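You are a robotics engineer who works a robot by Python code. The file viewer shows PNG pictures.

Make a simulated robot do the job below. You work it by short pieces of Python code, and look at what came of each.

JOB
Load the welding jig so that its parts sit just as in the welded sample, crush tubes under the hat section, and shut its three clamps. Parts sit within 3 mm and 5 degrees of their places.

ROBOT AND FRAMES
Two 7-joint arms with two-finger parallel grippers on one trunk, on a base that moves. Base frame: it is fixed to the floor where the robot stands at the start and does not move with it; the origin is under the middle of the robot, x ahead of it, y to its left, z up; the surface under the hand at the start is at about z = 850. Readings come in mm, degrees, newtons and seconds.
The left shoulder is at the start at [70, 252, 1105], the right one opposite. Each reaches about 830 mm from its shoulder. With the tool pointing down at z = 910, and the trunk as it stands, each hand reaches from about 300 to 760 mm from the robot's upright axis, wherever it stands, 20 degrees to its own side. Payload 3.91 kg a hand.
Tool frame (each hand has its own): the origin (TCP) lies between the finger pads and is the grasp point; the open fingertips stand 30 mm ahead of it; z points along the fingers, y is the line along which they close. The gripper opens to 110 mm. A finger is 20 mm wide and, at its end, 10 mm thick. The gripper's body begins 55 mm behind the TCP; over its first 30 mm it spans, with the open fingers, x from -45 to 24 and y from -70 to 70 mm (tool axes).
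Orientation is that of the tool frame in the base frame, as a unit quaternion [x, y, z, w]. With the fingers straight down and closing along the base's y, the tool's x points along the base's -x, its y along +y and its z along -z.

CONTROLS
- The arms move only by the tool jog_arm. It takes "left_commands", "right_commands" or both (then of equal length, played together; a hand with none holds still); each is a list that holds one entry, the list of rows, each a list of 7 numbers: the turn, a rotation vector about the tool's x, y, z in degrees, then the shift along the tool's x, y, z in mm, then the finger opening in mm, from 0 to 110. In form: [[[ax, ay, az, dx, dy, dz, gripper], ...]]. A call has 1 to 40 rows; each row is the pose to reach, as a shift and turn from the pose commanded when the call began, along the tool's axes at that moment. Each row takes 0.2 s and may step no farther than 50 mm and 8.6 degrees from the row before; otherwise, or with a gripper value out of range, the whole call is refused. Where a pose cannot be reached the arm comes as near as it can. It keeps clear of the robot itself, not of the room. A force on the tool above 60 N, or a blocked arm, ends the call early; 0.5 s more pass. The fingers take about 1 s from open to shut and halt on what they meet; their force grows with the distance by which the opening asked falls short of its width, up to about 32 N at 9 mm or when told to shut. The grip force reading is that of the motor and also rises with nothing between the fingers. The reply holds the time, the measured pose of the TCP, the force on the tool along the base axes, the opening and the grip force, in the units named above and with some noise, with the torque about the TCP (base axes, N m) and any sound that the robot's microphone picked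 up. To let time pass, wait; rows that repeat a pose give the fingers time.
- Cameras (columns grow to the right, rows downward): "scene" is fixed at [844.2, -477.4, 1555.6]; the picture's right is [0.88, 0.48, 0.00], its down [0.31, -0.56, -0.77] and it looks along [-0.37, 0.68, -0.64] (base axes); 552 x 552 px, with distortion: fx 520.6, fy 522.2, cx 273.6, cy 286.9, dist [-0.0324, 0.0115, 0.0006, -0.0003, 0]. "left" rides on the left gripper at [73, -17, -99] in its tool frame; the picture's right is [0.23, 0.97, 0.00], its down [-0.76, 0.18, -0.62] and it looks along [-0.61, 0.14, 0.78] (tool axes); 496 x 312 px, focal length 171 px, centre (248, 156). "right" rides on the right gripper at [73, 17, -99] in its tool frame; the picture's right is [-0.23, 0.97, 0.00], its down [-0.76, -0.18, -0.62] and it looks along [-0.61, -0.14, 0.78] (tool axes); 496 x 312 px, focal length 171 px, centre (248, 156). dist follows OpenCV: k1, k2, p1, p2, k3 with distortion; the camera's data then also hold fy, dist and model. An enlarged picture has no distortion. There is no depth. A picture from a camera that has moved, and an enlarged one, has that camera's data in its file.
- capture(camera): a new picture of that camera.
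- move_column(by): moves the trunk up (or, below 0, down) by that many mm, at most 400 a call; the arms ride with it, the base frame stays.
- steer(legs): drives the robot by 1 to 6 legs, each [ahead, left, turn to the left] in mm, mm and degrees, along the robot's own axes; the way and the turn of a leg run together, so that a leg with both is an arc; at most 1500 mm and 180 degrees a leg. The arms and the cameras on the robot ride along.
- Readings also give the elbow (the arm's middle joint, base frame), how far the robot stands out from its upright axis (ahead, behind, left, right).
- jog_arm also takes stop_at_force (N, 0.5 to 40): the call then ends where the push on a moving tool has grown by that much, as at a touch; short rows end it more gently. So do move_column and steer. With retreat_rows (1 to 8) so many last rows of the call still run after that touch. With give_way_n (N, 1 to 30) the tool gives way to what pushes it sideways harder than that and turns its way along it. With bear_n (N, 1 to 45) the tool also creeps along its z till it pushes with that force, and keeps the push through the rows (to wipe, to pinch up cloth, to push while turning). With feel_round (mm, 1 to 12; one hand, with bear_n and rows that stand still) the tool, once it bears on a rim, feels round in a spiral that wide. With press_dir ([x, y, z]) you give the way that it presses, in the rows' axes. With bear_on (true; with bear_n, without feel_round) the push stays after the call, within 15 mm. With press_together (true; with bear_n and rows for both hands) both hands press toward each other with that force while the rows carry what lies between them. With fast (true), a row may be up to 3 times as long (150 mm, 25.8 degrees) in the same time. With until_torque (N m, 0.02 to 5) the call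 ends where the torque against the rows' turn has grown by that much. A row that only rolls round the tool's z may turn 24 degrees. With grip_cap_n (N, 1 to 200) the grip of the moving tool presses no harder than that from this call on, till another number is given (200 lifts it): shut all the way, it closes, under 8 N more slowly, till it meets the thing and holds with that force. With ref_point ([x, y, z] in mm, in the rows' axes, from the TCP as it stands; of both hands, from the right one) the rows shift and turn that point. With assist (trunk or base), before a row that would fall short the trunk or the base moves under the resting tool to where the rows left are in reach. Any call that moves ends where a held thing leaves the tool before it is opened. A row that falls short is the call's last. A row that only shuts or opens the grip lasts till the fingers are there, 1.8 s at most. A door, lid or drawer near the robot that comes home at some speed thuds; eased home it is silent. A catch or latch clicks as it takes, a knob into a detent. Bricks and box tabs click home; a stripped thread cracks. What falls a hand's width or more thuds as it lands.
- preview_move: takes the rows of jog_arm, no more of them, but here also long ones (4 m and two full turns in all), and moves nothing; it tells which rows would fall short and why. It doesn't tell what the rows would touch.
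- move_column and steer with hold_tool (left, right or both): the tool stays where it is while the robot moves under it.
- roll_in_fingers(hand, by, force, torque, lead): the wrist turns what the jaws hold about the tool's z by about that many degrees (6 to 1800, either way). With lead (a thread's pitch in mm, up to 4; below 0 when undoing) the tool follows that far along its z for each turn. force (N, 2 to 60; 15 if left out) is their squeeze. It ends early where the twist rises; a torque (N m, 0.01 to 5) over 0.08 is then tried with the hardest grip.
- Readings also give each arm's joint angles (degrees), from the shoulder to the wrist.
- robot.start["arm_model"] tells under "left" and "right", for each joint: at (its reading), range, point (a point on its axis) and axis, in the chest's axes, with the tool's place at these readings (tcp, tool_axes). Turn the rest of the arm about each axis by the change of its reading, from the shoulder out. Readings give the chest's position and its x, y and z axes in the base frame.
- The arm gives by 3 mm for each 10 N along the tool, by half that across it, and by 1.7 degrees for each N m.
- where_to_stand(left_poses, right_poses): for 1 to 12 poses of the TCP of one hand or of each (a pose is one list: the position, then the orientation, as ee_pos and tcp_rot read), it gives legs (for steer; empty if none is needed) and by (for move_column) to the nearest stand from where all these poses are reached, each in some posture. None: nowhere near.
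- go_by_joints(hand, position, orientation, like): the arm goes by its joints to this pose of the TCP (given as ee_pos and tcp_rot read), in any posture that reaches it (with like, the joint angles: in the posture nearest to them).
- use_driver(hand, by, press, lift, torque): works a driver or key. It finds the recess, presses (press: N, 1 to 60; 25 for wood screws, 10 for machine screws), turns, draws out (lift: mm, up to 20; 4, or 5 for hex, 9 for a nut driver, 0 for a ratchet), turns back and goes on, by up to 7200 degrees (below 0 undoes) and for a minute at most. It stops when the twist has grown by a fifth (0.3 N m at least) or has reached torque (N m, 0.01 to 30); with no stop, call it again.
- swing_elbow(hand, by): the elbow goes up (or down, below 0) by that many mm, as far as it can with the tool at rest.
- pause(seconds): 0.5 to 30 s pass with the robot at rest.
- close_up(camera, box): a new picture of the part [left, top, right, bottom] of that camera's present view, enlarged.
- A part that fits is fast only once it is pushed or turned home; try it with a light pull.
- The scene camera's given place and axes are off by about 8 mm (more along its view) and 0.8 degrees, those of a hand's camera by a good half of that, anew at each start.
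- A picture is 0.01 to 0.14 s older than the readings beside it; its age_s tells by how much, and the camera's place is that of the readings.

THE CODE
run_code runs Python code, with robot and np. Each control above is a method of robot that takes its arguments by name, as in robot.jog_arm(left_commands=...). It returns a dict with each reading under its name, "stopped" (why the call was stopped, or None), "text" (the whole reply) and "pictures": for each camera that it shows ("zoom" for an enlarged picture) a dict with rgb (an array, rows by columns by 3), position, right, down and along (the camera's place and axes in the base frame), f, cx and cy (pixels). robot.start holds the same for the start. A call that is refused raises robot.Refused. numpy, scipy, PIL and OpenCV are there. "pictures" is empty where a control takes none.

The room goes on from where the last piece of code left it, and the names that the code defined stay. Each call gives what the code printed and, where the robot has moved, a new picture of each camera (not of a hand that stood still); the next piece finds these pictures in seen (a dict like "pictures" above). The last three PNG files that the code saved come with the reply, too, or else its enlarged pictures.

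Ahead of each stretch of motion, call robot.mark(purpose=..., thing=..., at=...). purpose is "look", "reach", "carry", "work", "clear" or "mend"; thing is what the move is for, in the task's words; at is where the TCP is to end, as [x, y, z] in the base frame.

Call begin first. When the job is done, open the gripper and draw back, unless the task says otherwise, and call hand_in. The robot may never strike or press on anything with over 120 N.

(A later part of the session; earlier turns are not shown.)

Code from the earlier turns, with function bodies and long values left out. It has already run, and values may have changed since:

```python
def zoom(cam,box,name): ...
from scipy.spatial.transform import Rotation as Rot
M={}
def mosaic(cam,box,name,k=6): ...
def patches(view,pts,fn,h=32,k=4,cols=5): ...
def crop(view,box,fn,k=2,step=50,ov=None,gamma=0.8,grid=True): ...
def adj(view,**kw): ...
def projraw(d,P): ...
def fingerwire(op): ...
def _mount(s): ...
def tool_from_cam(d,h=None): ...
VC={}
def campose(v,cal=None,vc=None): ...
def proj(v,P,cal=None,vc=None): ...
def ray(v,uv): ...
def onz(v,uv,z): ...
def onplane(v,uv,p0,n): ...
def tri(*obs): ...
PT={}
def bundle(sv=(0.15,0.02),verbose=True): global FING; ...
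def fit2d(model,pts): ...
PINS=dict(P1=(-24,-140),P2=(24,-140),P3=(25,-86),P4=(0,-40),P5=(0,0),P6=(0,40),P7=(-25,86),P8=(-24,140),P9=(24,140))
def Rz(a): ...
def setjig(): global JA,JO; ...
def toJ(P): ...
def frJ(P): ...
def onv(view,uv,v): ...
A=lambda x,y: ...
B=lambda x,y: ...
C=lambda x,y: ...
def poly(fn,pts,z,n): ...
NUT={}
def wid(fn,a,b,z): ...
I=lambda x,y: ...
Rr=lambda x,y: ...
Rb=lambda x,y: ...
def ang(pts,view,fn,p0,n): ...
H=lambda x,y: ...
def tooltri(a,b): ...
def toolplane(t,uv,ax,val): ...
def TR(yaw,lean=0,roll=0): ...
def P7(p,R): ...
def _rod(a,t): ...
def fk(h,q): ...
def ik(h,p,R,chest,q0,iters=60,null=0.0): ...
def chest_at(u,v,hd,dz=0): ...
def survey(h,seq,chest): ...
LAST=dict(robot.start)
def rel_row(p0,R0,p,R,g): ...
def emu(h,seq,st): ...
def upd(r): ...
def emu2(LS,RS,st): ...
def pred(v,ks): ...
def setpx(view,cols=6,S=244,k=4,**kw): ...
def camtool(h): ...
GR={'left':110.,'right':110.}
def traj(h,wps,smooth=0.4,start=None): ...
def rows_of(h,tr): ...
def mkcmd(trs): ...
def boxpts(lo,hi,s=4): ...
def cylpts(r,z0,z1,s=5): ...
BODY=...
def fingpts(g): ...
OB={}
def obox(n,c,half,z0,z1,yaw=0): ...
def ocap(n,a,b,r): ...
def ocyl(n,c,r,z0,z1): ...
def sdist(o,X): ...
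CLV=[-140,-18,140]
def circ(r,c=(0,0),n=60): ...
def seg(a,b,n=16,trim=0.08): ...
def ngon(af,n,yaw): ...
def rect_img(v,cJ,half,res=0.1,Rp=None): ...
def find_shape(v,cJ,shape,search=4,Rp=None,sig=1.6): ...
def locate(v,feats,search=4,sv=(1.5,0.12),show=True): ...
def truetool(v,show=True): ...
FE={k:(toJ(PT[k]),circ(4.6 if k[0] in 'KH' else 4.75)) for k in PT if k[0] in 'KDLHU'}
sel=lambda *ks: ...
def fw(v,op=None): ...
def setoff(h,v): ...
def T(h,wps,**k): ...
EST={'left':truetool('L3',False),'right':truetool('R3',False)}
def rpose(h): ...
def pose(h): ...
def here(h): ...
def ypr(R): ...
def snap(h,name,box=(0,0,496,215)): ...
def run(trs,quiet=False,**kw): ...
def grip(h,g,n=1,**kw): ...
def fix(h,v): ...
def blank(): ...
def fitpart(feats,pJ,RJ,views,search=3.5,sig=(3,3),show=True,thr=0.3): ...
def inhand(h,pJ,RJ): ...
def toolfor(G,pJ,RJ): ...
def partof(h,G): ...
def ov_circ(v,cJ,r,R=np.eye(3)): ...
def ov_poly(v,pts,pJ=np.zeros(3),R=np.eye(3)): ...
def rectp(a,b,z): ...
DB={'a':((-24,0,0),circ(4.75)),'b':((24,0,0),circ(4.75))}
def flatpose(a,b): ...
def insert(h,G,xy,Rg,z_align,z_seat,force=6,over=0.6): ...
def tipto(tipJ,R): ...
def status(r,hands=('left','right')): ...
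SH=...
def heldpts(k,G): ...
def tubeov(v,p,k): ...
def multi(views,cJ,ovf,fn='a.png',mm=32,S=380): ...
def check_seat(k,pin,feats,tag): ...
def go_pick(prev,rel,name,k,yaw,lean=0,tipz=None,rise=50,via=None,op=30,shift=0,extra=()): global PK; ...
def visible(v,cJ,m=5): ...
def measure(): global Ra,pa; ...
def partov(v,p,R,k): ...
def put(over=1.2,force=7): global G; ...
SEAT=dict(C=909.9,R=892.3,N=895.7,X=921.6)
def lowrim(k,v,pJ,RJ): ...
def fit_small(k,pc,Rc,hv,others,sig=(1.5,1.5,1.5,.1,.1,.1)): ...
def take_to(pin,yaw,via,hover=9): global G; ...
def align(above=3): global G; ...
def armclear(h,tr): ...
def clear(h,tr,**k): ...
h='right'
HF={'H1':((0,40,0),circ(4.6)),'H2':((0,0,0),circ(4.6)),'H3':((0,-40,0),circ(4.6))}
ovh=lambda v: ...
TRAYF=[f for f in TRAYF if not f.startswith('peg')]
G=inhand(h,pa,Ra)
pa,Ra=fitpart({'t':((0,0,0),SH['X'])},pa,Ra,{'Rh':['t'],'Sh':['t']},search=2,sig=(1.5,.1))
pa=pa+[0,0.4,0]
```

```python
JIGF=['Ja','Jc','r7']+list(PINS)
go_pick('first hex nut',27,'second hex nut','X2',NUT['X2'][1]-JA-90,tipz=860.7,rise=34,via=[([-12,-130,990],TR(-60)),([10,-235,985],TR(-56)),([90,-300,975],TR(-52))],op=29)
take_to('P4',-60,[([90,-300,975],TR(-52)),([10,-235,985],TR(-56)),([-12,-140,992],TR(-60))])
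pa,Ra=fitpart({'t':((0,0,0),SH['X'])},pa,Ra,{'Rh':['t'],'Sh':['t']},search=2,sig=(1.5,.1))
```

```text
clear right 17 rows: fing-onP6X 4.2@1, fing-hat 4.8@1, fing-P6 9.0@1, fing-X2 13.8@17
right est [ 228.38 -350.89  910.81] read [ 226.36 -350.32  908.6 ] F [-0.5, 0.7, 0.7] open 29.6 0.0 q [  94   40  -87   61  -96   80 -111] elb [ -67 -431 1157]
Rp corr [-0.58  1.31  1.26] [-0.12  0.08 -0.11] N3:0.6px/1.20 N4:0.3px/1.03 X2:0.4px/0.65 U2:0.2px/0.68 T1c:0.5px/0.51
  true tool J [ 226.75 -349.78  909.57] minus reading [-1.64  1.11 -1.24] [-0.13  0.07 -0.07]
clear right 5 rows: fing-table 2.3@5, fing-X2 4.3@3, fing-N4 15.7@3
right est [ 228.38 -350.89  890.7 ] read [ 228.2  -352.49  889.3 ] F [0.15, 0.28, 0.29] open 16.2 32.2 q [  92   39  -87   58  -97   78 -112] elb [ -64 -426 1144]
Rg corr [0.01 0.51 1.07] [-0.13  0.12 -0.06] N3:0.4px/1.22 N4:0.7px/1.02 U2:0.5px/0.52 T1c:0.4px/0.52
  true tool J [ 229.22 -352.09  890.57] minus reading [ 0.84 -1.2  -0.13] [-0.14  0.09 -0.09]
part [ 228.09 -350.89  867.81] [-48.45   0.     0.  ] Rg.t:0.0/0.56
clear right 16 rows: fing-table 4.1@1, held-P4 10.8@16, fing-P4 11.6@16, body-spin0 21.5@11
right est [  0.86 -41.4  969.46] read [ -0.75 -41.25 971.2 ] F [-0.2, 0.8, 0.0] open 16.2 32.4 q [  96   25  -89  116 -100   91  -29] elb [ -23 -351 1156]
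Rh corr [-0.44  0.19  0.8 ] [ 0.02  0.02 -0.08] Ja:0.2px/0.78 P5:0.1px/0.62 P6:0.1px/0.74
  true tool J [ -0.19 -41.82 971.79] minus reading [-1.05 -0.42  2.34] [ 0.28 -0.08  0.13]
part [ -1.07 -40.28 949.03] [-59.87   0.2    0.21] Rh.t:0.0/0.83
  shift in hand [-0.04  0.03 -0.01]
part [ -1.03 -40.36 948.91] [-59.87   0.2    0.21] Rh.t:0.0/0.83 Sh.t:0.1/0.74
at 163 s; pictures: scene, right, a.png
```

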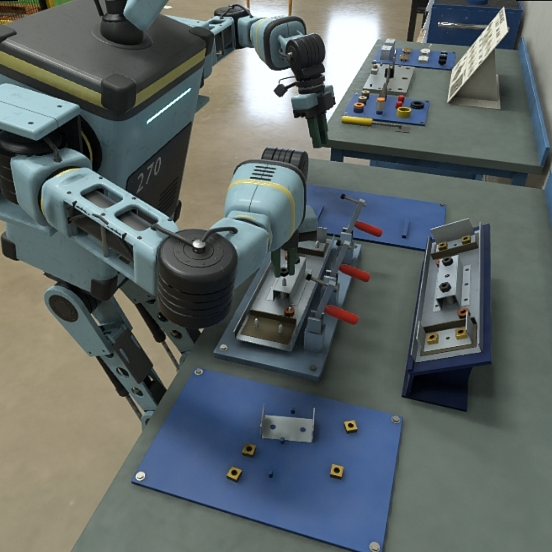

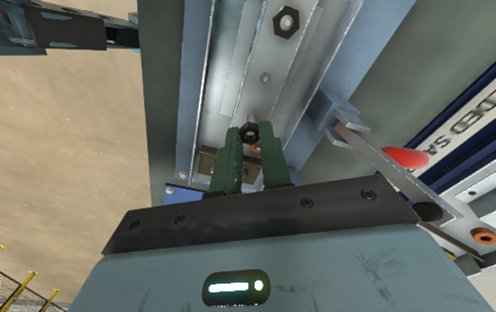

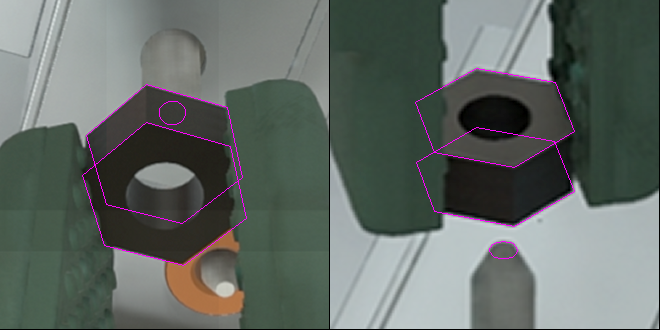

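```python
put(over=1.0)
def test_place(pin,yaw,lean,tipz=889,g=25,shift=0):
    R=TR(yaw,lean); tip=np.r_[PINS[pin] if isinstance(pin,str) else pin,tipz]+Rz(yaw)@[-shift,0,0]; gp=tipto(tip,R); res={}
    for dz in range(0,50,4):
        for sn,pts in (('fing',fingpts(g)),('body',BODY['right'])):
            X=toJ(frJ(gp+[0,0,dz])+pts@R.T)
            for n,o in OB.items():
                if n in (pin,'Lf','DL','DR','chan','blocks'): continue
                res[(sn,n)]=min(res.get((sn,n),1e9),sdist(o,X).min())
    print(pin,yaw,lean,', '.join(f'{k[0]}-{k[1]} {v:.1f}' for k,v in sorted(res.items(),key=lambda z:z[1])[:4]),armclear('right',[(frJ(gp),R,g)]*4))
for lean in (0,-15,-20,-25,-30,15,20): test_place('P9',-90,lean,890)
for lean in (10,15): test_place('P9',0,lean,890,g=21)
test_place('P8',-90,0)
test_place((-40,-140),-90,0,900,g=20)
for lean in (0,10,15): test_place('P2',0,lean)
test_place('P1',0,0)
```

```text
right est [  0.87 -41.35 943.78] read [  1.31 -42.23 943.5 ] F [-0.2, 0.1, 6.3] open 16.2 31.5 q [  94   25  -91  115 -103   89  -30] elb [ -26 -351 1141]
part est [ -0.  -40.  920.9]
Rc corr [-0.67  0.75 -0.12] [ 0.02  0.   -0.07] P4:0.3px/0.73 P5:0.1px/0.69 P6:0.1px/0.77
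  true tool J [  1.11 -41.75 944.51] minus reading [ 0.24 -0.4   0.73] [ 0.19 -0.17  0.14]
part [  0.3  -40.33 921.63] [-59.86   0.08   0.25] Rc.t:0.0/0.69
P9 -90 0 body-spin2 -9.0, fing-chanB 6.5, fing-Lleg 10.1, fing-spin2 12.6 (33.4, 'spin2', 4)
P9 -90 -15 body-spin2 -8.9, fing-chanB 6.5, fing-Lleg 10.4, fing-DLlip 12.9 (31.7, 'spin1', 1)
P9 -90 -20 body-spin2 -2.5, fing-chanB 6.5, fing-Lleg 10.7, fing-DLlip 11.6 (21.3, 'spin0', 1)
P9 -90 -25 body-spin2 2.6, fing-chanB 6.5, fing-DLlip 10.1, fing-Lleg 11.0 (10.9, 'spin0', 4)
P9 -90 -30 body-spin2 6.2, fing-chanB 6.5, fing-DLlip 8.3, fing-Lleg 11.4 (3.9, 'spin0', 4)
P9 -90 15 body-spin2 -8.9, fing-Lleg 0.7, fing-chanB 6.5, body-bar2 13.7 (16.3, 'spin2', 1)
P9 -90 20 body-spin2 -2.5, fing-Lleg -0.9, fing-chanB 6.5, body-bar2 14.8 (15.5, 'spin2', 4)
P9 0 10 fing-Lleg -0.5, fing-DLlip 5.5, body-spin2 9.2, fing-chanB 19.2 (52.0, 'spin2', 1)
P9 0 15 fing-Lleg -0.6, fing-DLlip 5.5, body-spin2 17.7, fing-chanB 19.3 (60.1, 'spin2', 1)
P8 -90 0 fing-chanA 6.5, fing-Lleg 10.1, fing-DLlip 16.0, fing-P9 20.7 (51.8, 'spin0', 1)
(-40, -140) -90 0 fing-P1 -2.3, fing-chanA -0.0, fing-DRlip 16.1, fing-jig 33.7 (80.0, 'spin0', 1)
P2 0 0 body-spin0 -6.8, fing-DRlip 3.5, fing-chanB 19.0, fing-onP3R 21.5 (41.6, 'spin0', 1)
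P2 0 10 fing-DRlip 3.5, body-spin0 9.3, fing-chanB 19.2, fing-jig 21.0 (60.0, 'spin0', 4)
P2 0 15 fing-DRlip 3.5, body-spin0 17.6, fing-chanB 19.3, fing-jig 20.1 (68.9, 'spin0', 4)
P1 0 0 fing-DRlip 3.5, fing-chanA 19.0, fing-jig 22.7, fing-table 30.6 (66.7, 'spin0', 4)
at 166 s; pictures: scene, right, a.png
```

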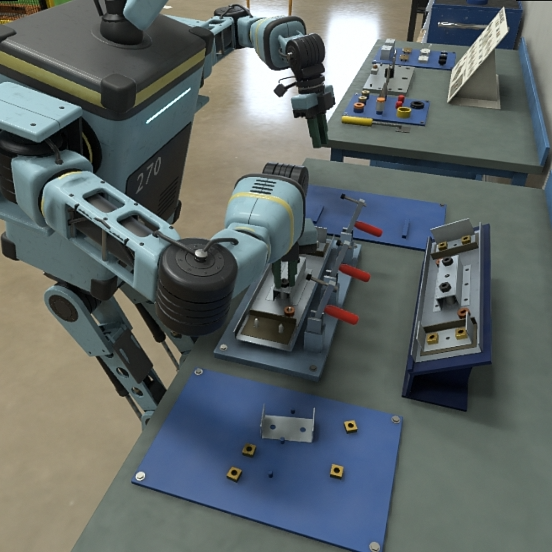

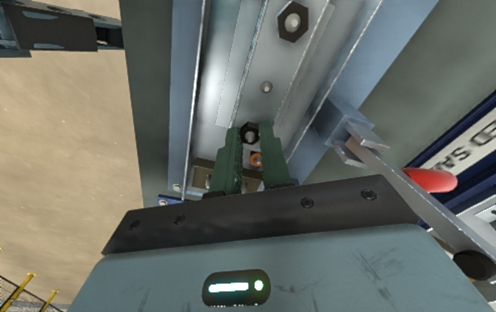

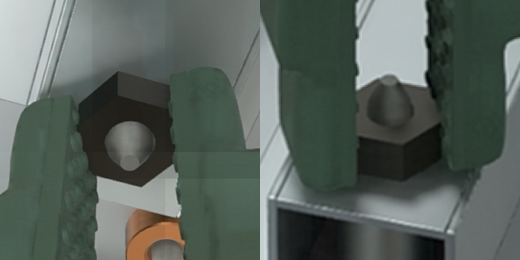

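```python
Cc=lambda x,y:(900+x/1.1,250+y/1.1); A=lambda x,y:(1230+x/2.3,950+y/2.3); B=lambda x,y:(1400+x/2.3,530+y/2.3)
print('pad centres',toJ(tri(('R1',Cc(1435,216)),('S0',B(272,113)))),toJ(tri(('R1',Cc(654,492)),('S0',B(211,755)))),toJ(tri(('R1',Cc(103,517)),('S0',A(190,260)))))
print('bar ends',toJ(tri(('R1',Cc(1388,410)),('S0',B(536,172)))),toJ(tri(('R1',Cc(668,557)),('S0',B(327,753)))))
print('pad dia',np.linalg.norm(onv('S0',A(184,208),-140)-onv('S0',A(160,297),-140)), 'by R1', 52/1.1*np.linalg.norm(campose('R1')[0]-frJ([98,-18,1016]))/1026*0.98)
tp,tR=frJ([-54.1,-0.8,913.5]),TR(90)
def tpl(uv,z):
    p,w=ray('S6',uv); p=tR.T@(p-tp); w=tR.T@w; return p+w*(z-p[2])/w[2]
print('camera housing',tpl((270,145),-130),tpl((345,132),-130),tpl((286,222),-112),tpl((362,205),-112))
BODY={h_:np.r_[boxpts((-23,-55.5,-75),(23,55.5,-55)),boxpts((-27.5,-53,-106),(27.5,53,-75)),boxpts((-47,-15,-98),(-24,15,-59)),cylpts(36,-150,-106),cylpts(55,-235,-150,8),boxpts((60,s*17-17,-138),(92,s*17+17,-98),5),boxpts((30,s*10-15,-130),(60,s*10+15,-110),5)] for h_,s in (('left',-1),('right',1))}
for i,v in enumerate(CLV):
    ocap(f'spin{i}',(124,v,1009.5),((76,v,1022.5) if i!=1 else (100,v,1016)),4)
    OB[f'pad{i}']=('b',np.array((73,v,1023.4) if i!=1 else (98.3,v,1016.5)),np.array([4.2,7.2,7.2]),Rot.from_euler('y',15,degrees=True).as_matrix())
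def TR2(yaw,lean,tilt): return Rz(JA)@Rot.from_euler('y',-tilt,degrees=True).as_matrix()@Rz(JA).T@TR(yaw,lean)
def test2(pin,R,tipz,g=25,dv=0):
    gp=tipto(np.r_[PINS[pin],tipz]+[0,dv,0],R); res={}
    for dz in range(0,40,4):
        for sn,pts in (('fing',fingpts(g)),('body',BODY['right'])):
            X=toJ(frJ(gp+[0,0,dz])+pts@R.T)
            for n,o in OB.items():
                if n not in (pin,'Lf','DL','DR','chan','blocks'): res[(sn,n)]=min(res.get((sn,n),1e9),sdist(o,X).min())
    return ', '.join(f'{k[0]}-{k[1]} {v:.1f}' for k,v in sorted(res.items(),key=lambda z:z[1])[:4])
for lean in (-20,-25,-28):
    for tilt in (0,2,3.5): print(lean,tilt,test2('P9',TR2(-90,lean,tilt),893,dv=2))
```

```text
pad centres [  72.24  139.98 1023.7 ] [  97.26  -18.05 1017.06] [  72.22 -139.95 1023.74]
bar ends [ 112.34  139.6  1020.59] [ 112.54  -18.13 1020.44]
pad dia 14.44671422480238 by R1 12.008633577003454
camera housing [  88.84   -5.56 -130.  ] [  75.99  -24.53 -130.  ] [ 100.58  -14.01 -112.  ] [  85.89  -32.72 -112.  ]
-20 0 body-pad2 -0.4, body-spin2 2.9, fing-chanB 6.5, fing-Lleg 8.7
-20 2 body-pad2 -1.7, body-spin2 2.6, fing-chanB 6.4, fing-Lleg 8.7
-20 3.5 body-pad2 -1.7, body-spin2 2.3, fing-chanB 6.3, fing-Lleg 8.7
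-25 0 body-pad2 5.9, fing-chanB 6.5, fing-Lleg 9.0, body-spin2 10.2
-25 2 body-pad2 5.9, fing-chanB 6.4, fing-Lleg 9.0, body-spin2 9.9
-25 3.5 body-pad2 5.9, fing-chanB 6.3, fing-Lleg 9.0, body-spin2 9.7
-28 0 fing-chanB 6.5, fing-Lleg 9.3, body-pad2 10.4, fing-DLlip 12.2
-28 2 fing-chanB 6.3, fing-Lleg 9.3, body-pad2 10.4, fing-DLlip 11.9
-28 3.5 fing-chanB 6.3, fing-Lleg 9.3, body-pad2 10.4, fing-DLlip 11.6
at 166 s; pictures: none, as the robot has not moved
```

```python
SEAT['N']=895.8
go_pick('second hex nut',27,'first square nut','N4',NUT['N4'][1]-JA-90,lean=-28,tipz=865,shift=3.5,rise=34,via=[([-12,-140,988],TR(-68,-4)),([10,-250,985],TR(-78,-14)),([90,-330,972],TR(-86,-24))],op=29)
Rt=TR(-90,-28); ge=tipto([24,143.5,893],Rt)
tt=traj('right',[(PK['gp']+[0,0,45],PK['R'],17),([80,-340,972],Rt,17),([-10,-250,990],Rt,17),([-18,-100,995],Rt,17),([0,50,990],Rt,17),(ge+[-3,-14,45],Rt,17),(ge,Rt,17)])
print(robot.preview_move(**mkcmd({'right':tt}))['text'],armclear('right',tt)); blank()
```

```text
clear right 15 rows: fing-hat 3.8@1, fing-onP4X 4.6@1, fing-P4 8.2@2, fing-N4 10.2@15
right est [ 182.51 -388.15  907.1 ] read [ 181.92 -388.5   903.4 ] F [-0.3, -0.2, 0.2] open 29.2 0.1 q [ 84  52 -75  59 -72  78 -90] elb [-118 -483 1134]
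Rp corr [-0.85  0.15  1.02] [-0.    0.02 -0.1 ] N1:0.3px/1.23 N3:0.2px/1.30 N4:0.1px/1.30 U1:0.3px/1.40 U2:0.7px/1.26
  true tool J [ 181.68 -389.07  904.84] minus reading [-0.83 -0.91 -2.25] [-0.31  0.05 -0.07]
every row is in reach (10.3, 'pad0', 19)
at 170 s; pictures: scene, right, z.png
```

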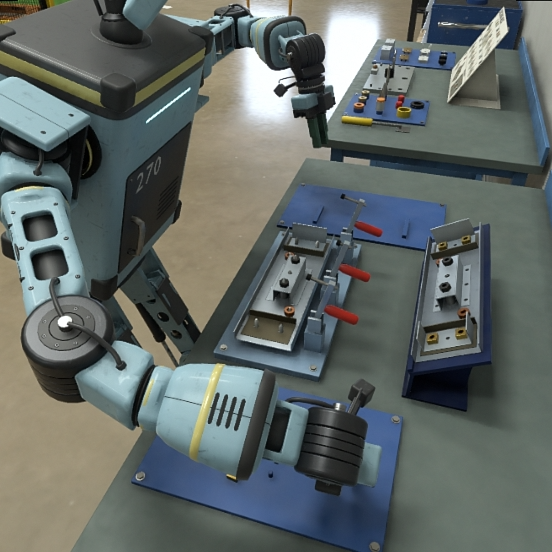

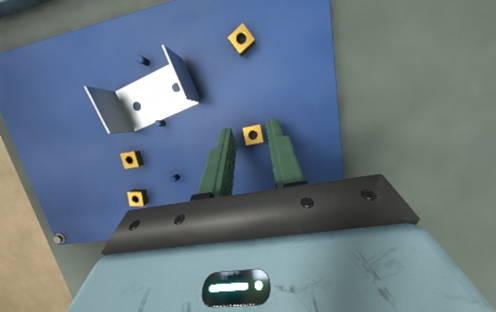

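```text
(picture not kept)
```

```python
FE['x6']=(np.array([0.5,40.15,921.8]),np.r_[ngon(17.35,6,90)]); JIGF=['Ja','Jc','Jd','r7']+list(PINS)
take_to('P9',-90,[([80,-340,972],Rt),([-10,-250,992],Rt),([-20,-100,998],Rt),([0,60,990],Rt)])
snap('left','Lh',(0,20,250,220)); crop('Lh',(0,0,1500,1200),'b.png',k=0.45,grid=False)
el=toJ(LAST['right_elbow']); print('elbow to pads',[round(float(sdist(OB[f'pad{i}'],el[None])[0])) for i in range(2)])
tt=traj('right',[(here('right')-[0,0,26],EST['right'][1],17,20)]); print(armclear('right',tt))
```

```text
clear right 4 rows: fing-table 1.9@4, fing-N4 5.6@2, fing-U 35.8@4
right est [ 182.51 -388.15  891.49] read [ 182.49 -387.07  890.4 ] F [-0.23, -0.07, -0.02] open 16.4 32.0 q [ 84  51 -78  58 -70  76 -92] elb [-115 -476 1130]
Rg corr [-1.38 -0.87  0.55] [-0.03  0.03 -0.06] N1:0.2px/1.24 N3:0.1px/1.34 U1:0.1px/1.39 U2:0.3px/0.99
  true tool J [ 183.06 -386.77  891.26] minus reading [ 0.55  1.38 -0.22] [ 0.14  0.17 -0.11]
part [ 182.66 -377.9   867.61] [-88.78   0.     0.  ] Rg.t:0.0/0.94
clear right 20 rows: fing-table 3.7@1, fing-Lleg 6.0@20, held-Lleg 8.4@20, fing-P9 11.7@20
   forearm (22.2, 'pad0', 20)
right est [ 24.21 131.12 944.44] read [ 23.14 131.06 946.3 ] F [-0.3, 0.8, 1.0] open 16.4 32.1 q [  88   10  -87   99 -108   64   -2] elb [ -13 -267 1112]
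Rh corr [-0.11 -0.44  0.38] [-0.01  0.01 -0.08] Jc:0.2px/0.82 Jd:0.1px/0.43 P8:0.1px/0.81
  true tool J [ 23.19 130.52 946.92] minus reading [-1.02 -0.6   2.48] [-0.02 -0.27  0.07]
part [ 23.13 139.34 923.26] [-89.93  -0.02   0.27] Rh.t:0.0/0.78
  shift in hand [ 0.05 -0.05 -0.  ]
elbow to pads [167, 279]
(12.1, 'pad0', 9)
at 176 s; pictures: scene, right, a.png, b.png
```

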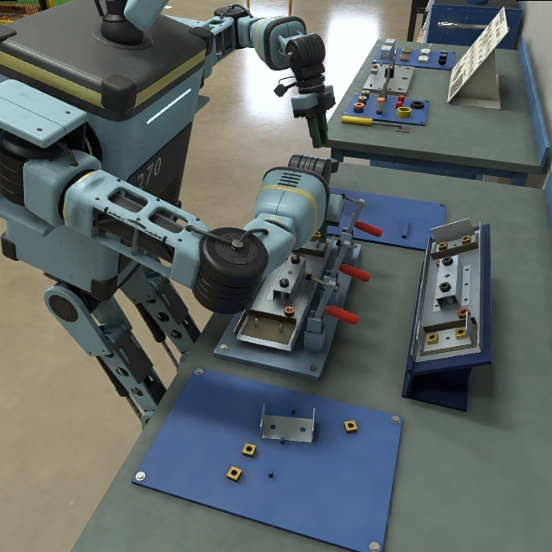

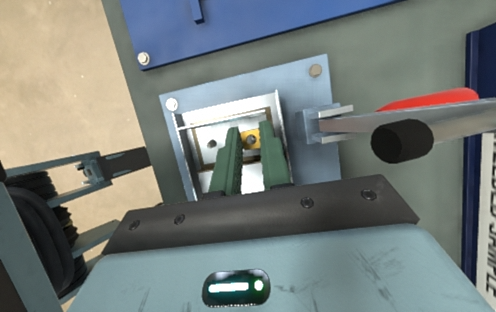

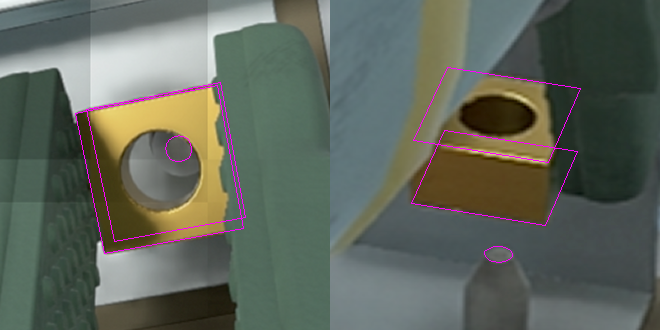

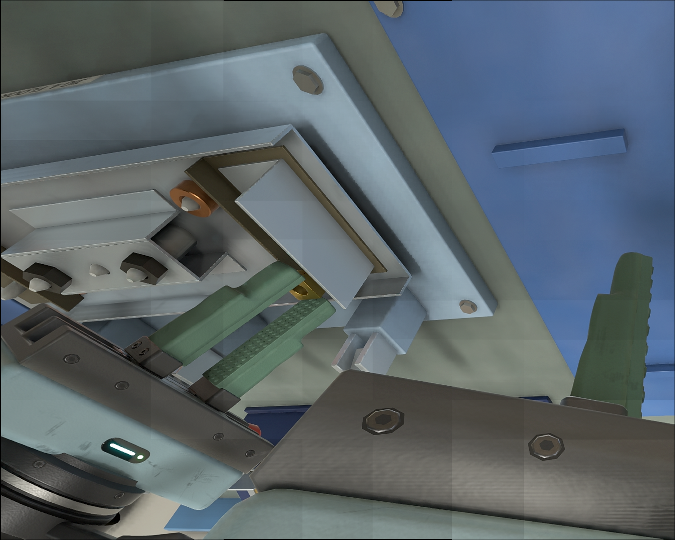

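```python
pa,Ra=fitpart({'t':((0,0,0),SH['N'])},pa,Ra,{'Rh':['t'],'Sh':['t']},search=1.5,sig=(1.5,.1))
tt=traj('right',[(here('right')+[0.9,0.7,-28.5],EST['right'][1],17,20)]); GR['right']=17; clear('right',tt[1:]); GR['right']=0
put(over=0.7)
```

```text
part [ 23.09 139.31 922.93] [-89.93  -0.02   0.27] Rh.t:0.0/0.78 Sh.t:0.0/0.61
clear right 9 rows: fing-P9 0.2@4, fing-Lf 0.5@9, fing-DL 2.8@9, fing-chan 4.9@9
   forearm (11.0, 'pad0', 9)
right est [ 24.2  131.2  919.08] read [ 23.18 131.86 917.9 ] F [0.4, -0.3, 4.3] open 16.4 32.6 q [  86    9  -89   97 -109   62   -4] elb [ -22 -266 1095]
part est [ 24.  140.  895.1]
Rc corr [-0.08 -0.73  0.64] [-0.01  0.11 -0.12] Jc:0.4px/1.02 Jd:0.3px/0.42 P8:0.2px/0.74 P9:0.1px/0.94
  true tool J [ 23.95 130.92 919.15] minus reading [-0.25 -0.28  0.07] [-0.13  0.17  0.07]
part [ 23.62 139.68 895.15] [-89.93  -0.13  -0.17] Rc.t:0.0/0.77
at 178 s; pictures: scene, right, a.png
```

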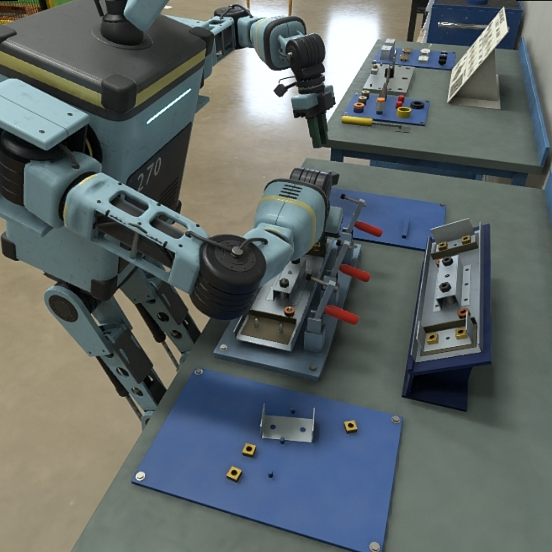

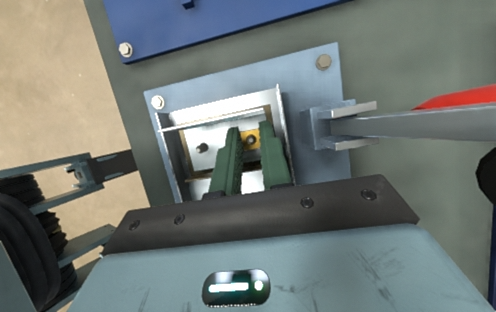

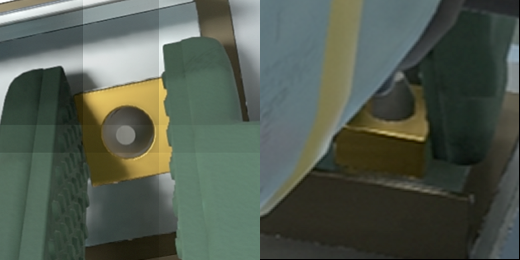

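```python
SEAT['N']=895.6
go_pick('first square nut',25,'second square nut','N3',NUT['N3'][1]-JA-90,lean=0,tipz=860.7,rise=42,via=[([-5,70,992],TR(-90,-24)),([-20,-100,998],TR(-84,-14)),([5,-235,988],TR(-72,-4)),([90,-275,975],TR(-65))],op=29)
take_to('P8',-90,[([90,-275,975],TR(-66)),([5,-235,985],TR(-74)),([-22,-110,988],TR(-86)),([-26,80,984],TR(-90))])
pa,Ra=fitpart({'t':((0,0,0),SH['N'])},pa,Ra,{'Rh':['t'],'Sh':['t']},search=1.5,sig=(1,.1),thr=0.4)
```

```text
clear right 19 rows: fing-Lf 3.3@1, fing-onP9N 4.0@1, fing-DL 5.6@1, fing-Lleg 6.2@1
   forearm (13.4, 'pad0', 1)
right est [ 186.58 -293.79  910.62] read [ 185.85 -293.57  906.7 ] F [0.4, -0.8, -0.4] open 28.1 0.1 q [ 94  43 -90  78 -97  80 -83] elb [ -74 -446 1156]
Rp corr [-0.7   0.47  0.07] [-0.04  0.1  -0.01] N1:0.2px/0.96 N3:0.8px/1.01 U1:0.3px/0.95 U2:0.2px/0.85 T1c:0.6px/0.55
  true tool J [ 186.4  -293.62  907.32] minus reading [-0.18  0.17 -3.31] [0.08 0.15 0.07]
clear right 4 rows: fing-table 2.3@4, fing-N3 6.1@3, fing-U 27.2@3
right est [ 186.58 -293.79  890.7 ] read [ 186.82 -292.73  889.9 ] F [0.25, -0.21, 0.1] open 16.6 32.5 q [ 93  43 -90  77 -98  78 -83] elb [ -74 -441 1149]
Rg corr [-0.53 -0.69  0.8 ] [-0.01 -0.07 -0.14] N1:0.2px/0.96 U1:0.5px/0.96 U2:0.3px/0.62 T1c:0.2px/0.63
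  true tool J [ 187.21 -293.27  891.43] minus reading [0.63 0.52 0.73] [0.11 0.11 0.15]
part [ 187.04 -293.27  867.62] [-61.86   0.     0.  ] Rg.t:0.0/0.87
clear right 19 rows: fing-table 5.0@1, held-Lleg 8.4@19, fing-Lleg 10.1@19, held-P8 11.9@19
right est [-23.86 139.92 944.58] read [-23.79 141.82 940.3 ] F [-0.4, -0.1, -0.6] open 16.6 31.9 q [  94   -7  -92   90 -103   89    8] elb [ -13 -168 1144]
Rh corr [ 0.66 -0.68  1.  ] [-0.03  0.06  0.  ] Jc:0.1px/0.74 Jd:0.2px/0.60 P9:0.4px/0.73
  true tool J [-23.42 141.27 942.26] minus reading [ 0.43  1.35 -2.32] [-0.14 -0.2  -0.24]
part [-23.47 141.3  918.45] [-90.24  -0.14   0.2 ] Rh.t:0.0/0.66
  shift in hand [ 0.01  0.01 -0.  ]
part [-23.47 141.04 918.49] [-90.24  -0.14   0.2 ] Rh.t:0.0/0.65 Sh.t:0.1/0.57
at 190 s; pictures: scene, right, a.png
```

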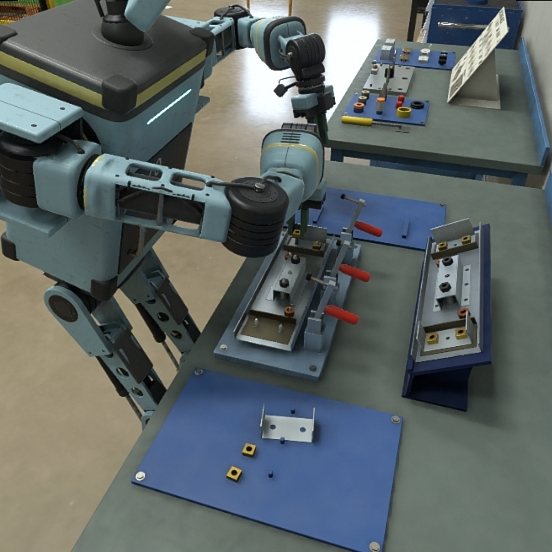

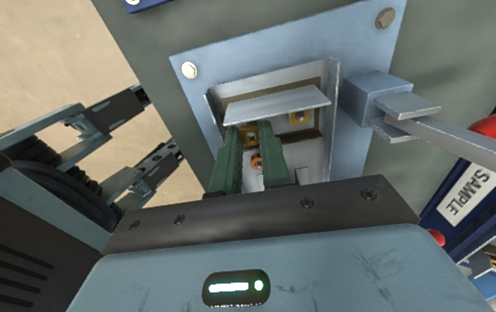

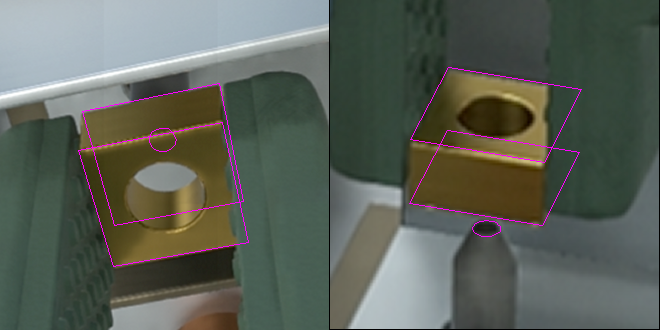

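```python
put(over=0.7)
```

```text
right est [-23.87 140.17 918.67] read [-25.05 139.4  919.5 ] F [0.1, 0.1, 0.0] open 16.6 32.4 q [  93   -7  -94   90 -105   87    7] elb [ -13 -171 1130]
part est [-24.  140.  894.9]
Rc corr [-0.82  0.38  2.73] [ 0.03 -0.01 -0.09] Jc:0.7px/0.80 Jd:0.2px/0.63 P8:0.9px/0.48 P9:0.6px/0.68
  true tool J [-23.47 139.61 920.12] minus reading [ 0.4  -0.56  1.45] [-0.08 -0.12 -0.2 ]
part [-23.67 139.6  896.25] [-90.2   -0.08   0.12] Rc.t:0.0/0.39
at 192 s; pictures: scene, right, a.png
```

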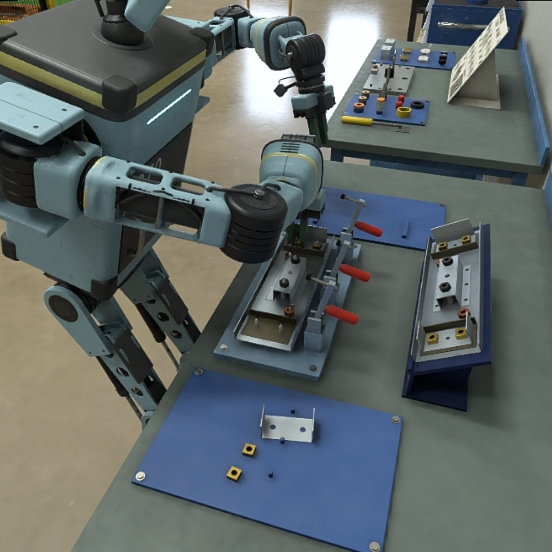

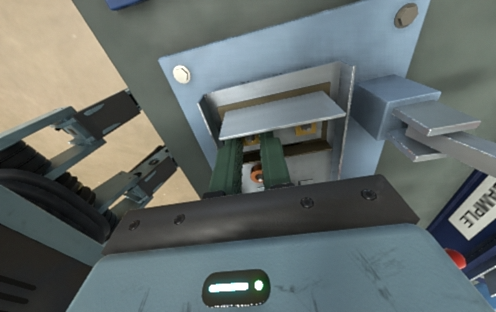

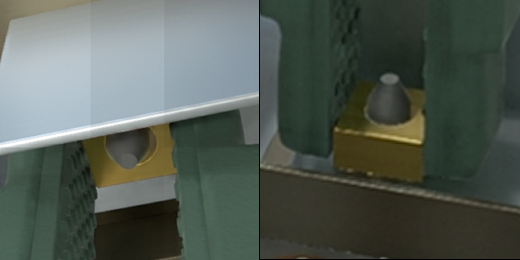

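```python
h='right'; c,a=flatpose('U1','U2'); R=TR(a-90); gp=c+[0,0,16+30]; p=here(h); print(c,a)
GR[h]=25
t=traj(h,[(p+[0,0,45],EST[h][1],25,130),([-26,90,984],TR(-90),25),([-22,-130,985],TR(-88),45),([0,-255,985],TR(-84),80),(gp+[-14,10,50],R,96),(gp+[0,0,26],R,96,110)])
assert clear(h,t,top=6)>1
robot.mark(purpose='clear',thing='second square nut',at=frJ(p+[0,0,45]).tolist()); grip(h,25,quiet=True)
robot.mark(purpose='reach',thing='U bracket',at=frJ(gp).tolist()); r=run({h:t}); assert not r['stopped']
snap(h,'Rp',(0,0,496,190)); locate('Rp',sel(*[f for f in TRAYF if f in FE and visible('Rp',FE[f][0])]),search=5); fix(h,'Rp')
assert np.linalg.norm(here(h)-gp-[0,0,26])<6
t=traj(h,[(gp,R,96,50)]); assert clear(h,t,top=3)>1
r=run({h:t},quiet=True); r=grip(h,0,2); assert 77<LAST['right_opening']<85
FE.pop('U1');FE.pop('U2');OB.pop('U')
UF={'a':DB['a'],'b':DB['b']}
snap(h,'Rg',(100,0,400,200)); VC.pop('Rg',None); M['Rg']['tp'],M['Rg']['tR']=EST[h]
pc,Rc=fitpart(UF,c,Rz(a),{'Rg':['a','b']},search=3.5,sig=(3,3,3,.1,.1,1))
E_=EST[h]; fix(h,'Rg'); G=inhand(h,pc,Rc); EST[h]=E_; print(G[0])
held=np.r_[boxpts((-41,-22,-2),(41,22,0),4),boxpts((-41,-22,0),(-39,22,30),4),boxpts((39,-22,0),(41,22,30),4)]@G[1].T+G[0]
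pe,Re=toolfor(G,[0,-140,914],Rz(0))
t=traj(h,[(here(h)+[0,0,45],EST[h][1],0,120),([10,-290,985],TR(-86),0),([-14,-235,985],TR(-89),0),(pe+[-12,-14,20],Re,0),(pe,Re,0,70)])
assert clear(h,t,held=held,top=6)>4
robot.mark(purpose='carry',thing='U bracket',at=frJ(pe-[0,0,27.5]).tolist())
r=run({h:t}); assert not r['stopped']
snap(h,'Rh',(0,0,496,200)); mosaic('scene',[225,275,320,365],'Sh')
FE['r3']=(np.array([24.7,-86,892.4]),SH['R'])
locate('Rh',sel(*[f for f in ('P3','r3','Ja','Jb','P4') if visible('Rh',FE[f][0],3)]),search=4); fix(h,'Rh')
pa,Ra=fitpart(UF,*partof(h,G),{'Rh':['a','b'],'Sh':['a','b']},search=2.5,sig=(2,.4)); print(partof(h,G)[0])
multi(['Rh','Sh'],pa,lambda v:[ov_circ(v,pa+Ra@np.array(UF[k][0]),4.75) for k in UF]+[ov_circ(v,FE[k][0],1.7) for k in ('P1','P2','P3')],mm=62,S=380)
```

```text
[  91.2  -323.64  860.51] 11.039680655291138
clear right 17 rows: fing-onP8N 3.6@1, fing-Lf 5.6@1, fing-chanA 7.1@1, fing-DL 7.9@1, fing-P8 8.0@2, fing-chan 10.0@1
right est [  91.2  -323.64  932.51] read [  94.05 -324.46  929.  ] F [0.2, 0.2, 0.1] open 94.8 0.1 q [ 93  60 -89 103 -99  81 -58] elb [-146 -515 1169]
Rp corr [0.24 0.67 1.75] [-0.06  0.1  -0.13] N1:0.3px/0.99 N2:0.3px/1.08 U1:0.3px/0.99 U2:0.6px/1.03 T1a:0.5px/1.03 T1c:0.3px/0.58
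  true tool J [  93.91 -324.71  930.8 ] minus reading [ 2.71 -1.07 -1.71] [0.13 0.45 0.29]
clear right 5 rows: fing-U 5.7@3, fing-table 18.1@5, fing-N1 30.0@5
right est [  91.2  -323.64  906.51] read [  90.62 -322.11  905.9 ] F [0.06, 0.09, -0.02] open 81.3 31.6 q [  91   60  -90  103 -102   79  -56] elb [-145 -511 1160]
part [  90.67 -323.03  858.91] [11. -0.  0.] Rg.a:0.0/0.94 Rg.b:0.0/1.00
[-1.33 -0.14 46.5 ]
clear right 12 rows: held-P1 9.3@12, held-P2 9.3@12, fing-pad0 11.9@12, body-pad0 12.1@12, held-DRlip 14.2@12, held-chanB 16.8@12
right est [  -0.1  -138.48  960.5 ] read [  -2.02 -137.78  958.4 ] F [-0.1, 0.5, 0.5] open 81.3 31.8 q [  95   42  -89  125 -102   89   -6] elb [ -71 -439 1159]
Rh corr [-1.04  0.06 -0.11] [ 0.01  0.   -0.  ] P3:1.3px/0.83 r3:1.2px/0.70
  true tool J [  -1.85 -137.95  958.62] minus reading [-1.75  0.53 -1.88] [-0.08 -0.28 -0.13]
part [  -1.61 -139.1   912.89] [-0.11 -0.31 -0.08] Rh.a:0.8/1.31 Rh.b:0.2/1.05 Sh.a:0.4/1.19 Sh.b:0.4/1.31
[  -1.53 -139.53  912.13]
at 202 s; pictures: scene, right, a.png
```

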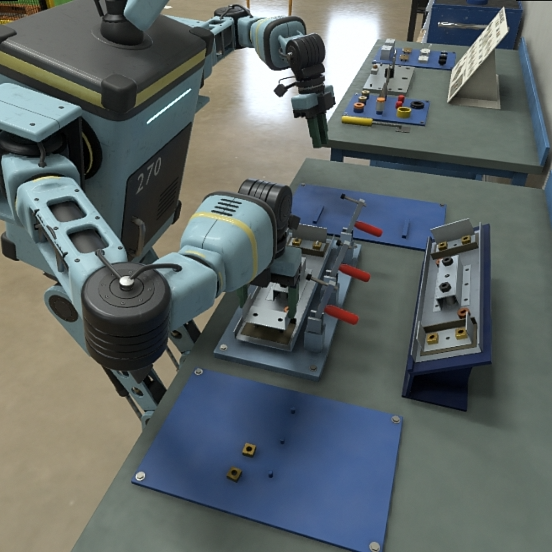

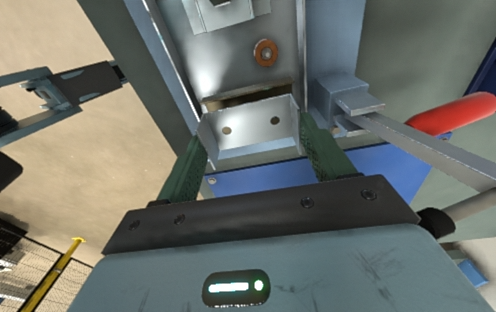

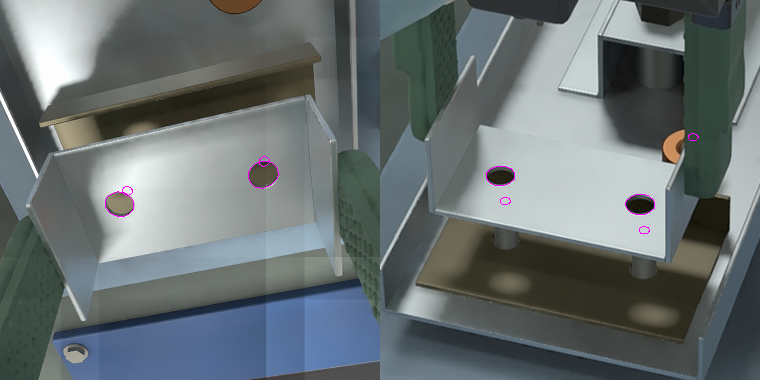

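```python
G=inhand(h,pa+[0.3,0,0],Ra)
r=insert(h,G,(0,-140),Rz(0),907,886.6,force=7,over=0.9)
snap(h,'Rc',(100,0,400,200)); mosaic('scene',[225,275,320,365],'Sc')
locate('Rc',sel('P1','P2','P3'),search=3); fix(h,'Rc')
pa,Ra=fitpart(UF,*partof(h,G),{'Rc':['a','b'],'Sc':['a','b']},search=2,sig=(2,.4))
multi(['Sc'],pa,lambda v:[],mm=62,S=360)
```

```text
right est [  -0.3  -138.92  931.43] read [  -0.84 -139.11  931.5 ] F [0.5, -0.5, 0.0] open 81.3 31.8 q [  92   42  -91  124 -106   87   -8] elb [ -74 -438 1147]
part est [   0.  -140.   885.7]
Rc corr [ 0.11 -0.57  1.36] [-0.01  0.   -0.1 ] P1:0.6px/0.63 P2:0.3px/0.46 P3:0.4px/0.78
  true tool J [   0.29 -138.35  932.97] minus reading [0.59 0.57 1.54] [-0.13 -0.24 -0.15]
part [   0.41 -139.8   886.93] [-0.12 -0.23 -0.13] Rc.a:0.1/0.84 Rc.b:0.3/0.70 Sc.a:0.3/0.68 Sc.b:0.0/0.74
at 204 s; pictures: scene, right, a.png
```

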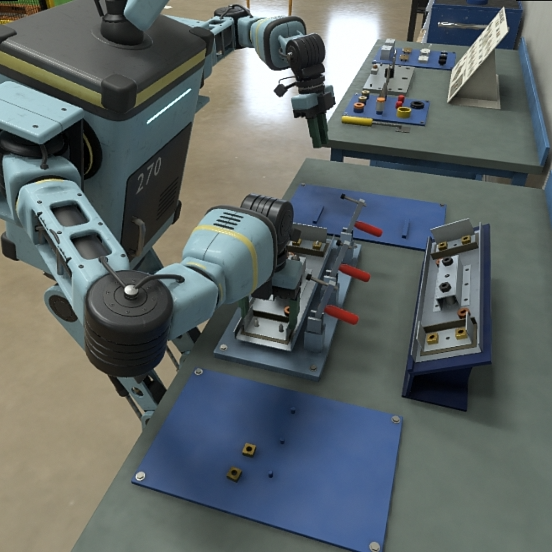

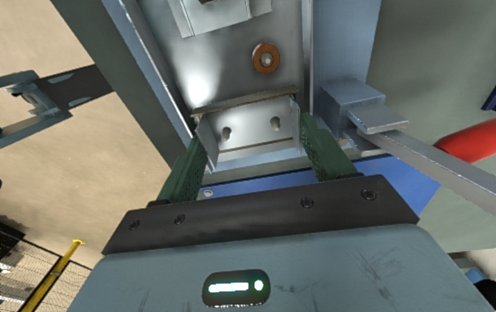

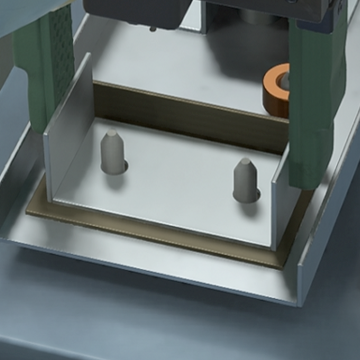

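```python
obox('Uf',(0.4,-139.8),(41,22),884,886.7); obox('UwA',(-39.6,-139.8),(1.1,22),884,916.7); obox('UwB',(40.4,-139.8),(1.1,22),884,916.7)
JIGF=['Ja','Jb','r3']+list(PINS)
go_pick('U bracket',89,'third square nut','N1',NUT['N1'][1]-JA,lean=12,tipz=862.4,shift=1,rise=24,via=[([-12,-200,972],TR(-82)),([10,-300,968],TR(-35,8))],op=29)
take_to('P2',0,[([15,-260,975],TR(0,12))],hover=14)
```

```text
clear right 17 rows: fing-UwB 1.0@2, fing-UwA 1.8@2, fing-chanA 4.2@1, fing-chanB 5.2@1
Traceback (most recent call last):
  File "code69", line 4, in <module>
    go_pick('U bracket',89,'third square nut','N1',NUT['N1'][1]-JA,lean=12,tipz=862.4,shift=1,rise=24,via=[([-12,-200,972],TR(-82)),([10,-300,968],TR(-35,8))],op=29)
    ~~~~~~~^^^^^^^^^^^^^^^^^^^^^^^^^^^^^^^^^^^^^^^^^^^^^^^^^^^^^^^^^^^^^^^^^^^^^^^^^^^^^^^^^^^^^^^^^^^^^^^^^^^^^^^^^^^^^^^^^^^^^^^^^^^^^^^^^^^^^^^^^^^^^^^^^^^^^^^^^^
  File "code43", line 12, in go_pick
    assert d>1
           ^^^
AssertionError
at 204 s; pictures: scene
```

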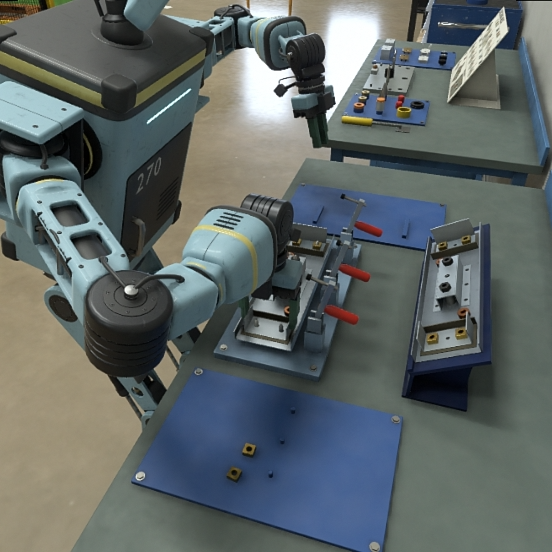

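```python
def go_pick(prev,rel,name,k,yaw,lean=0,tipz=None,rise=50,via=None,op=30,shift=0):
    global PK
    h='right'; c=toJ(PT[k]); R=TR(yaw,lean)
    tip=np.array([c[0],c[1],tipz])+Rz(yaw)@[-shift,0,0]; gp=tipto(tip,R); up=np.array([0,0,c[2]-tipz+13])
    p=here(h); g0=GR[h]; GR[h]=rel
    W=[(p+[0,0,rise],EST[h][1],rel,110)]+[(w[0],w[1],w[2] if len(w)>2 else op) for w in via]+[(gp+up+[-12,12,30],R,op),(gp+up,R,op,110)]
    t=traj(h,W); d=clear(h,t,top=6); GR[h]=g0
    pv=robot.preview_move(**mkcmd({h:t+[(frJ(gp),R,op)]}))['text']; assert 'every row' in pv,pv
    assert d>1
    robot.mark(purpose='clear',thing=prev,at=frJ(p+[0,0,rise]).tolist()); grip(h,rel,quiet=True)
    robot.mark(purpose='reach',thing=name,at=frJ(gp).tolist()); r=run({h:t}); assert not r['stopped']
    snap(h,'Rp',(100,0,420,190)); locate('Rp',sel(*[f for f in TRAYF if f in FE and visible('Rp',FE[f][0])]),search=5); fix(h,'Rp')
    PK=dict(k=k,gp=gp,R=R,op=op,c=c,yaw=yaw,name=name); blank()
    assert np.linalg.norm(here(h)-gp-up)<6
go_pick('U bracket',89,'third square nut','N1',NUT['N1'][1]-JA,lean=12,tipz=862.6,shift=1,rise=28,via=[([-10,-195,972],TR(-86),84),([10,-300,968],TR(-35,8),40)],op=29)
take_to('P2',0,[([15,-260,975],TR(0,12))],hover=14)
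```

```text
clear right 18 rows: fing-UwB 2.9@2, fing-UwA 3.2@1, fing-chanA 3.9@1, fing-chanB 4.8@1, fing-pad0 8.6@2, body-pad0 12.2@2
right est [  39.36 -381.54  909.96] read [  40.63 -380.21  906.6 ] F [-0.1, 0.0, 0.3] open 30.3 0.1 q [  92   78  -96  118 -112   64 -135] elb [-235 -559 1187]
Rp corr [-0.51 -0.99  1.14] [-0.03 -0.   -0.  ] N1:0.1px/0.98 N2:0.2px/0.97
  true tool J [  40.94 -380.52  907.07] minus reading [ 1.58  1.01 -2.88] [ 0.28 -0.14  0.02]
clear right 4 rows: fing-table 2.1@4, fing-N1 5.6@2, fing-N2 10.7@4
right est [  39.36 -381.54  891.94] read [  38.97 -381.53  891.8 ] F [-0.26, 0.03, 0.14] open 15.7 32.3 q [  90   77  -97  117 -113   63 -135] elb [-232 -558 1181]
Rg corr [0.97 0.02 0.84] [-0.   -0.02  0.01] N2:0.0px/0.93
  true tool J [  40.12 -382.55  891.89] minus reading [ 0.76 -1.02 -0.05] [-0.1  0.3  0.1]
part [  46.68 -382.36  867.61] [0.25 0.   0.  ] Rg.t:0.0/0.86
clear right 11 rows: held-UwB 3.5@11, fing-table 4.1@1, fing-UwB 8.5@11, body-pad0 15.6@11
right est [  17.44 -140.16  950.06] read [  14.74 -139.5   950.1 ] F [-0.6, 0.1, -0.9] open 15.7 32.2 q [  97   43  -95  128 -115   85  -93] elb [ -72 -441 1170]
Rh corr [-0.37  0.16  0.55] [ 0.03  0.01 -0.17] Ja:0.1px/0.55 r3:0.5px/0.60 P1:0.0px/0.53 P3:0.1px/0.93 P4:0.3px/0.76 P5:0.1px/0.68
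  true tool J [  14.9  -140.04  952.08] minus reading [-2.54  0.13  2.01] [-0.01  0.01  0.15]
part [  21.44 -139.77  927.78] [ 0.15  0.01 -0.01] Rh.t:0.0/0.66
  shift in hand [-0.02  0.09 -0.01]
at 213 s; pictures: scene, right, z.png, a.png
```

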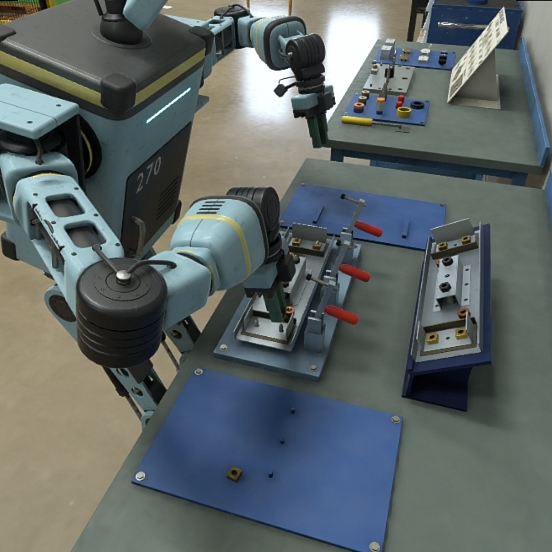

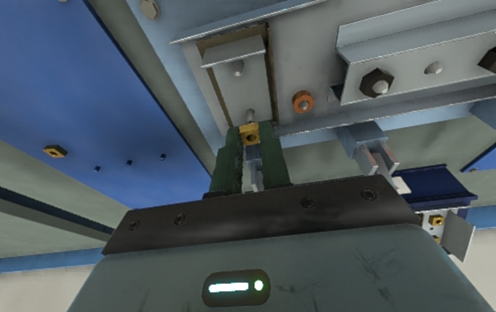

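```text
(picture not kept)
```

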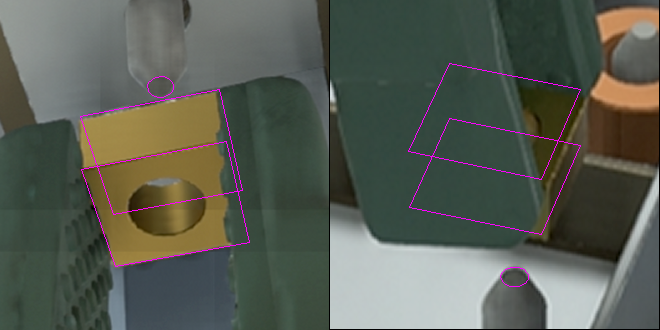

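```python
pa=pa+[0.55,0,-0.5]
put(over=0.9)
```

```text
right est [  16.91 -140.25  919.49] read [  16.31 -140.9   920.4 ] F [-0.2, -0.4, 5.0] open 15.7 32.3 q [  94   42  -97  126 -119   82  -93] elb [ -74 -442 1152]
part est [  24.  -140.   894.7]
Rc corr [-0.22  1.07  0.64] [ 0.02  0.02 -0.08] Ja:0.5px/0.49 r3:1.0px/0.54 P1:0.6px/0.69 P2:0.9px/0.34 P3:0.1px/0.98 P4:0.1px/0.63
  true tool J [  17.14 -140.18  920.63] minus reading [0.23 0.07 1.13] [-0.05 -0.08  0.13]
part [  24.18 -140.41  895.82] [ 0.13 -0.08 -0.05] Rc.t:0.1/0.44
at 215 s; pictures: scene, right, a.png
```

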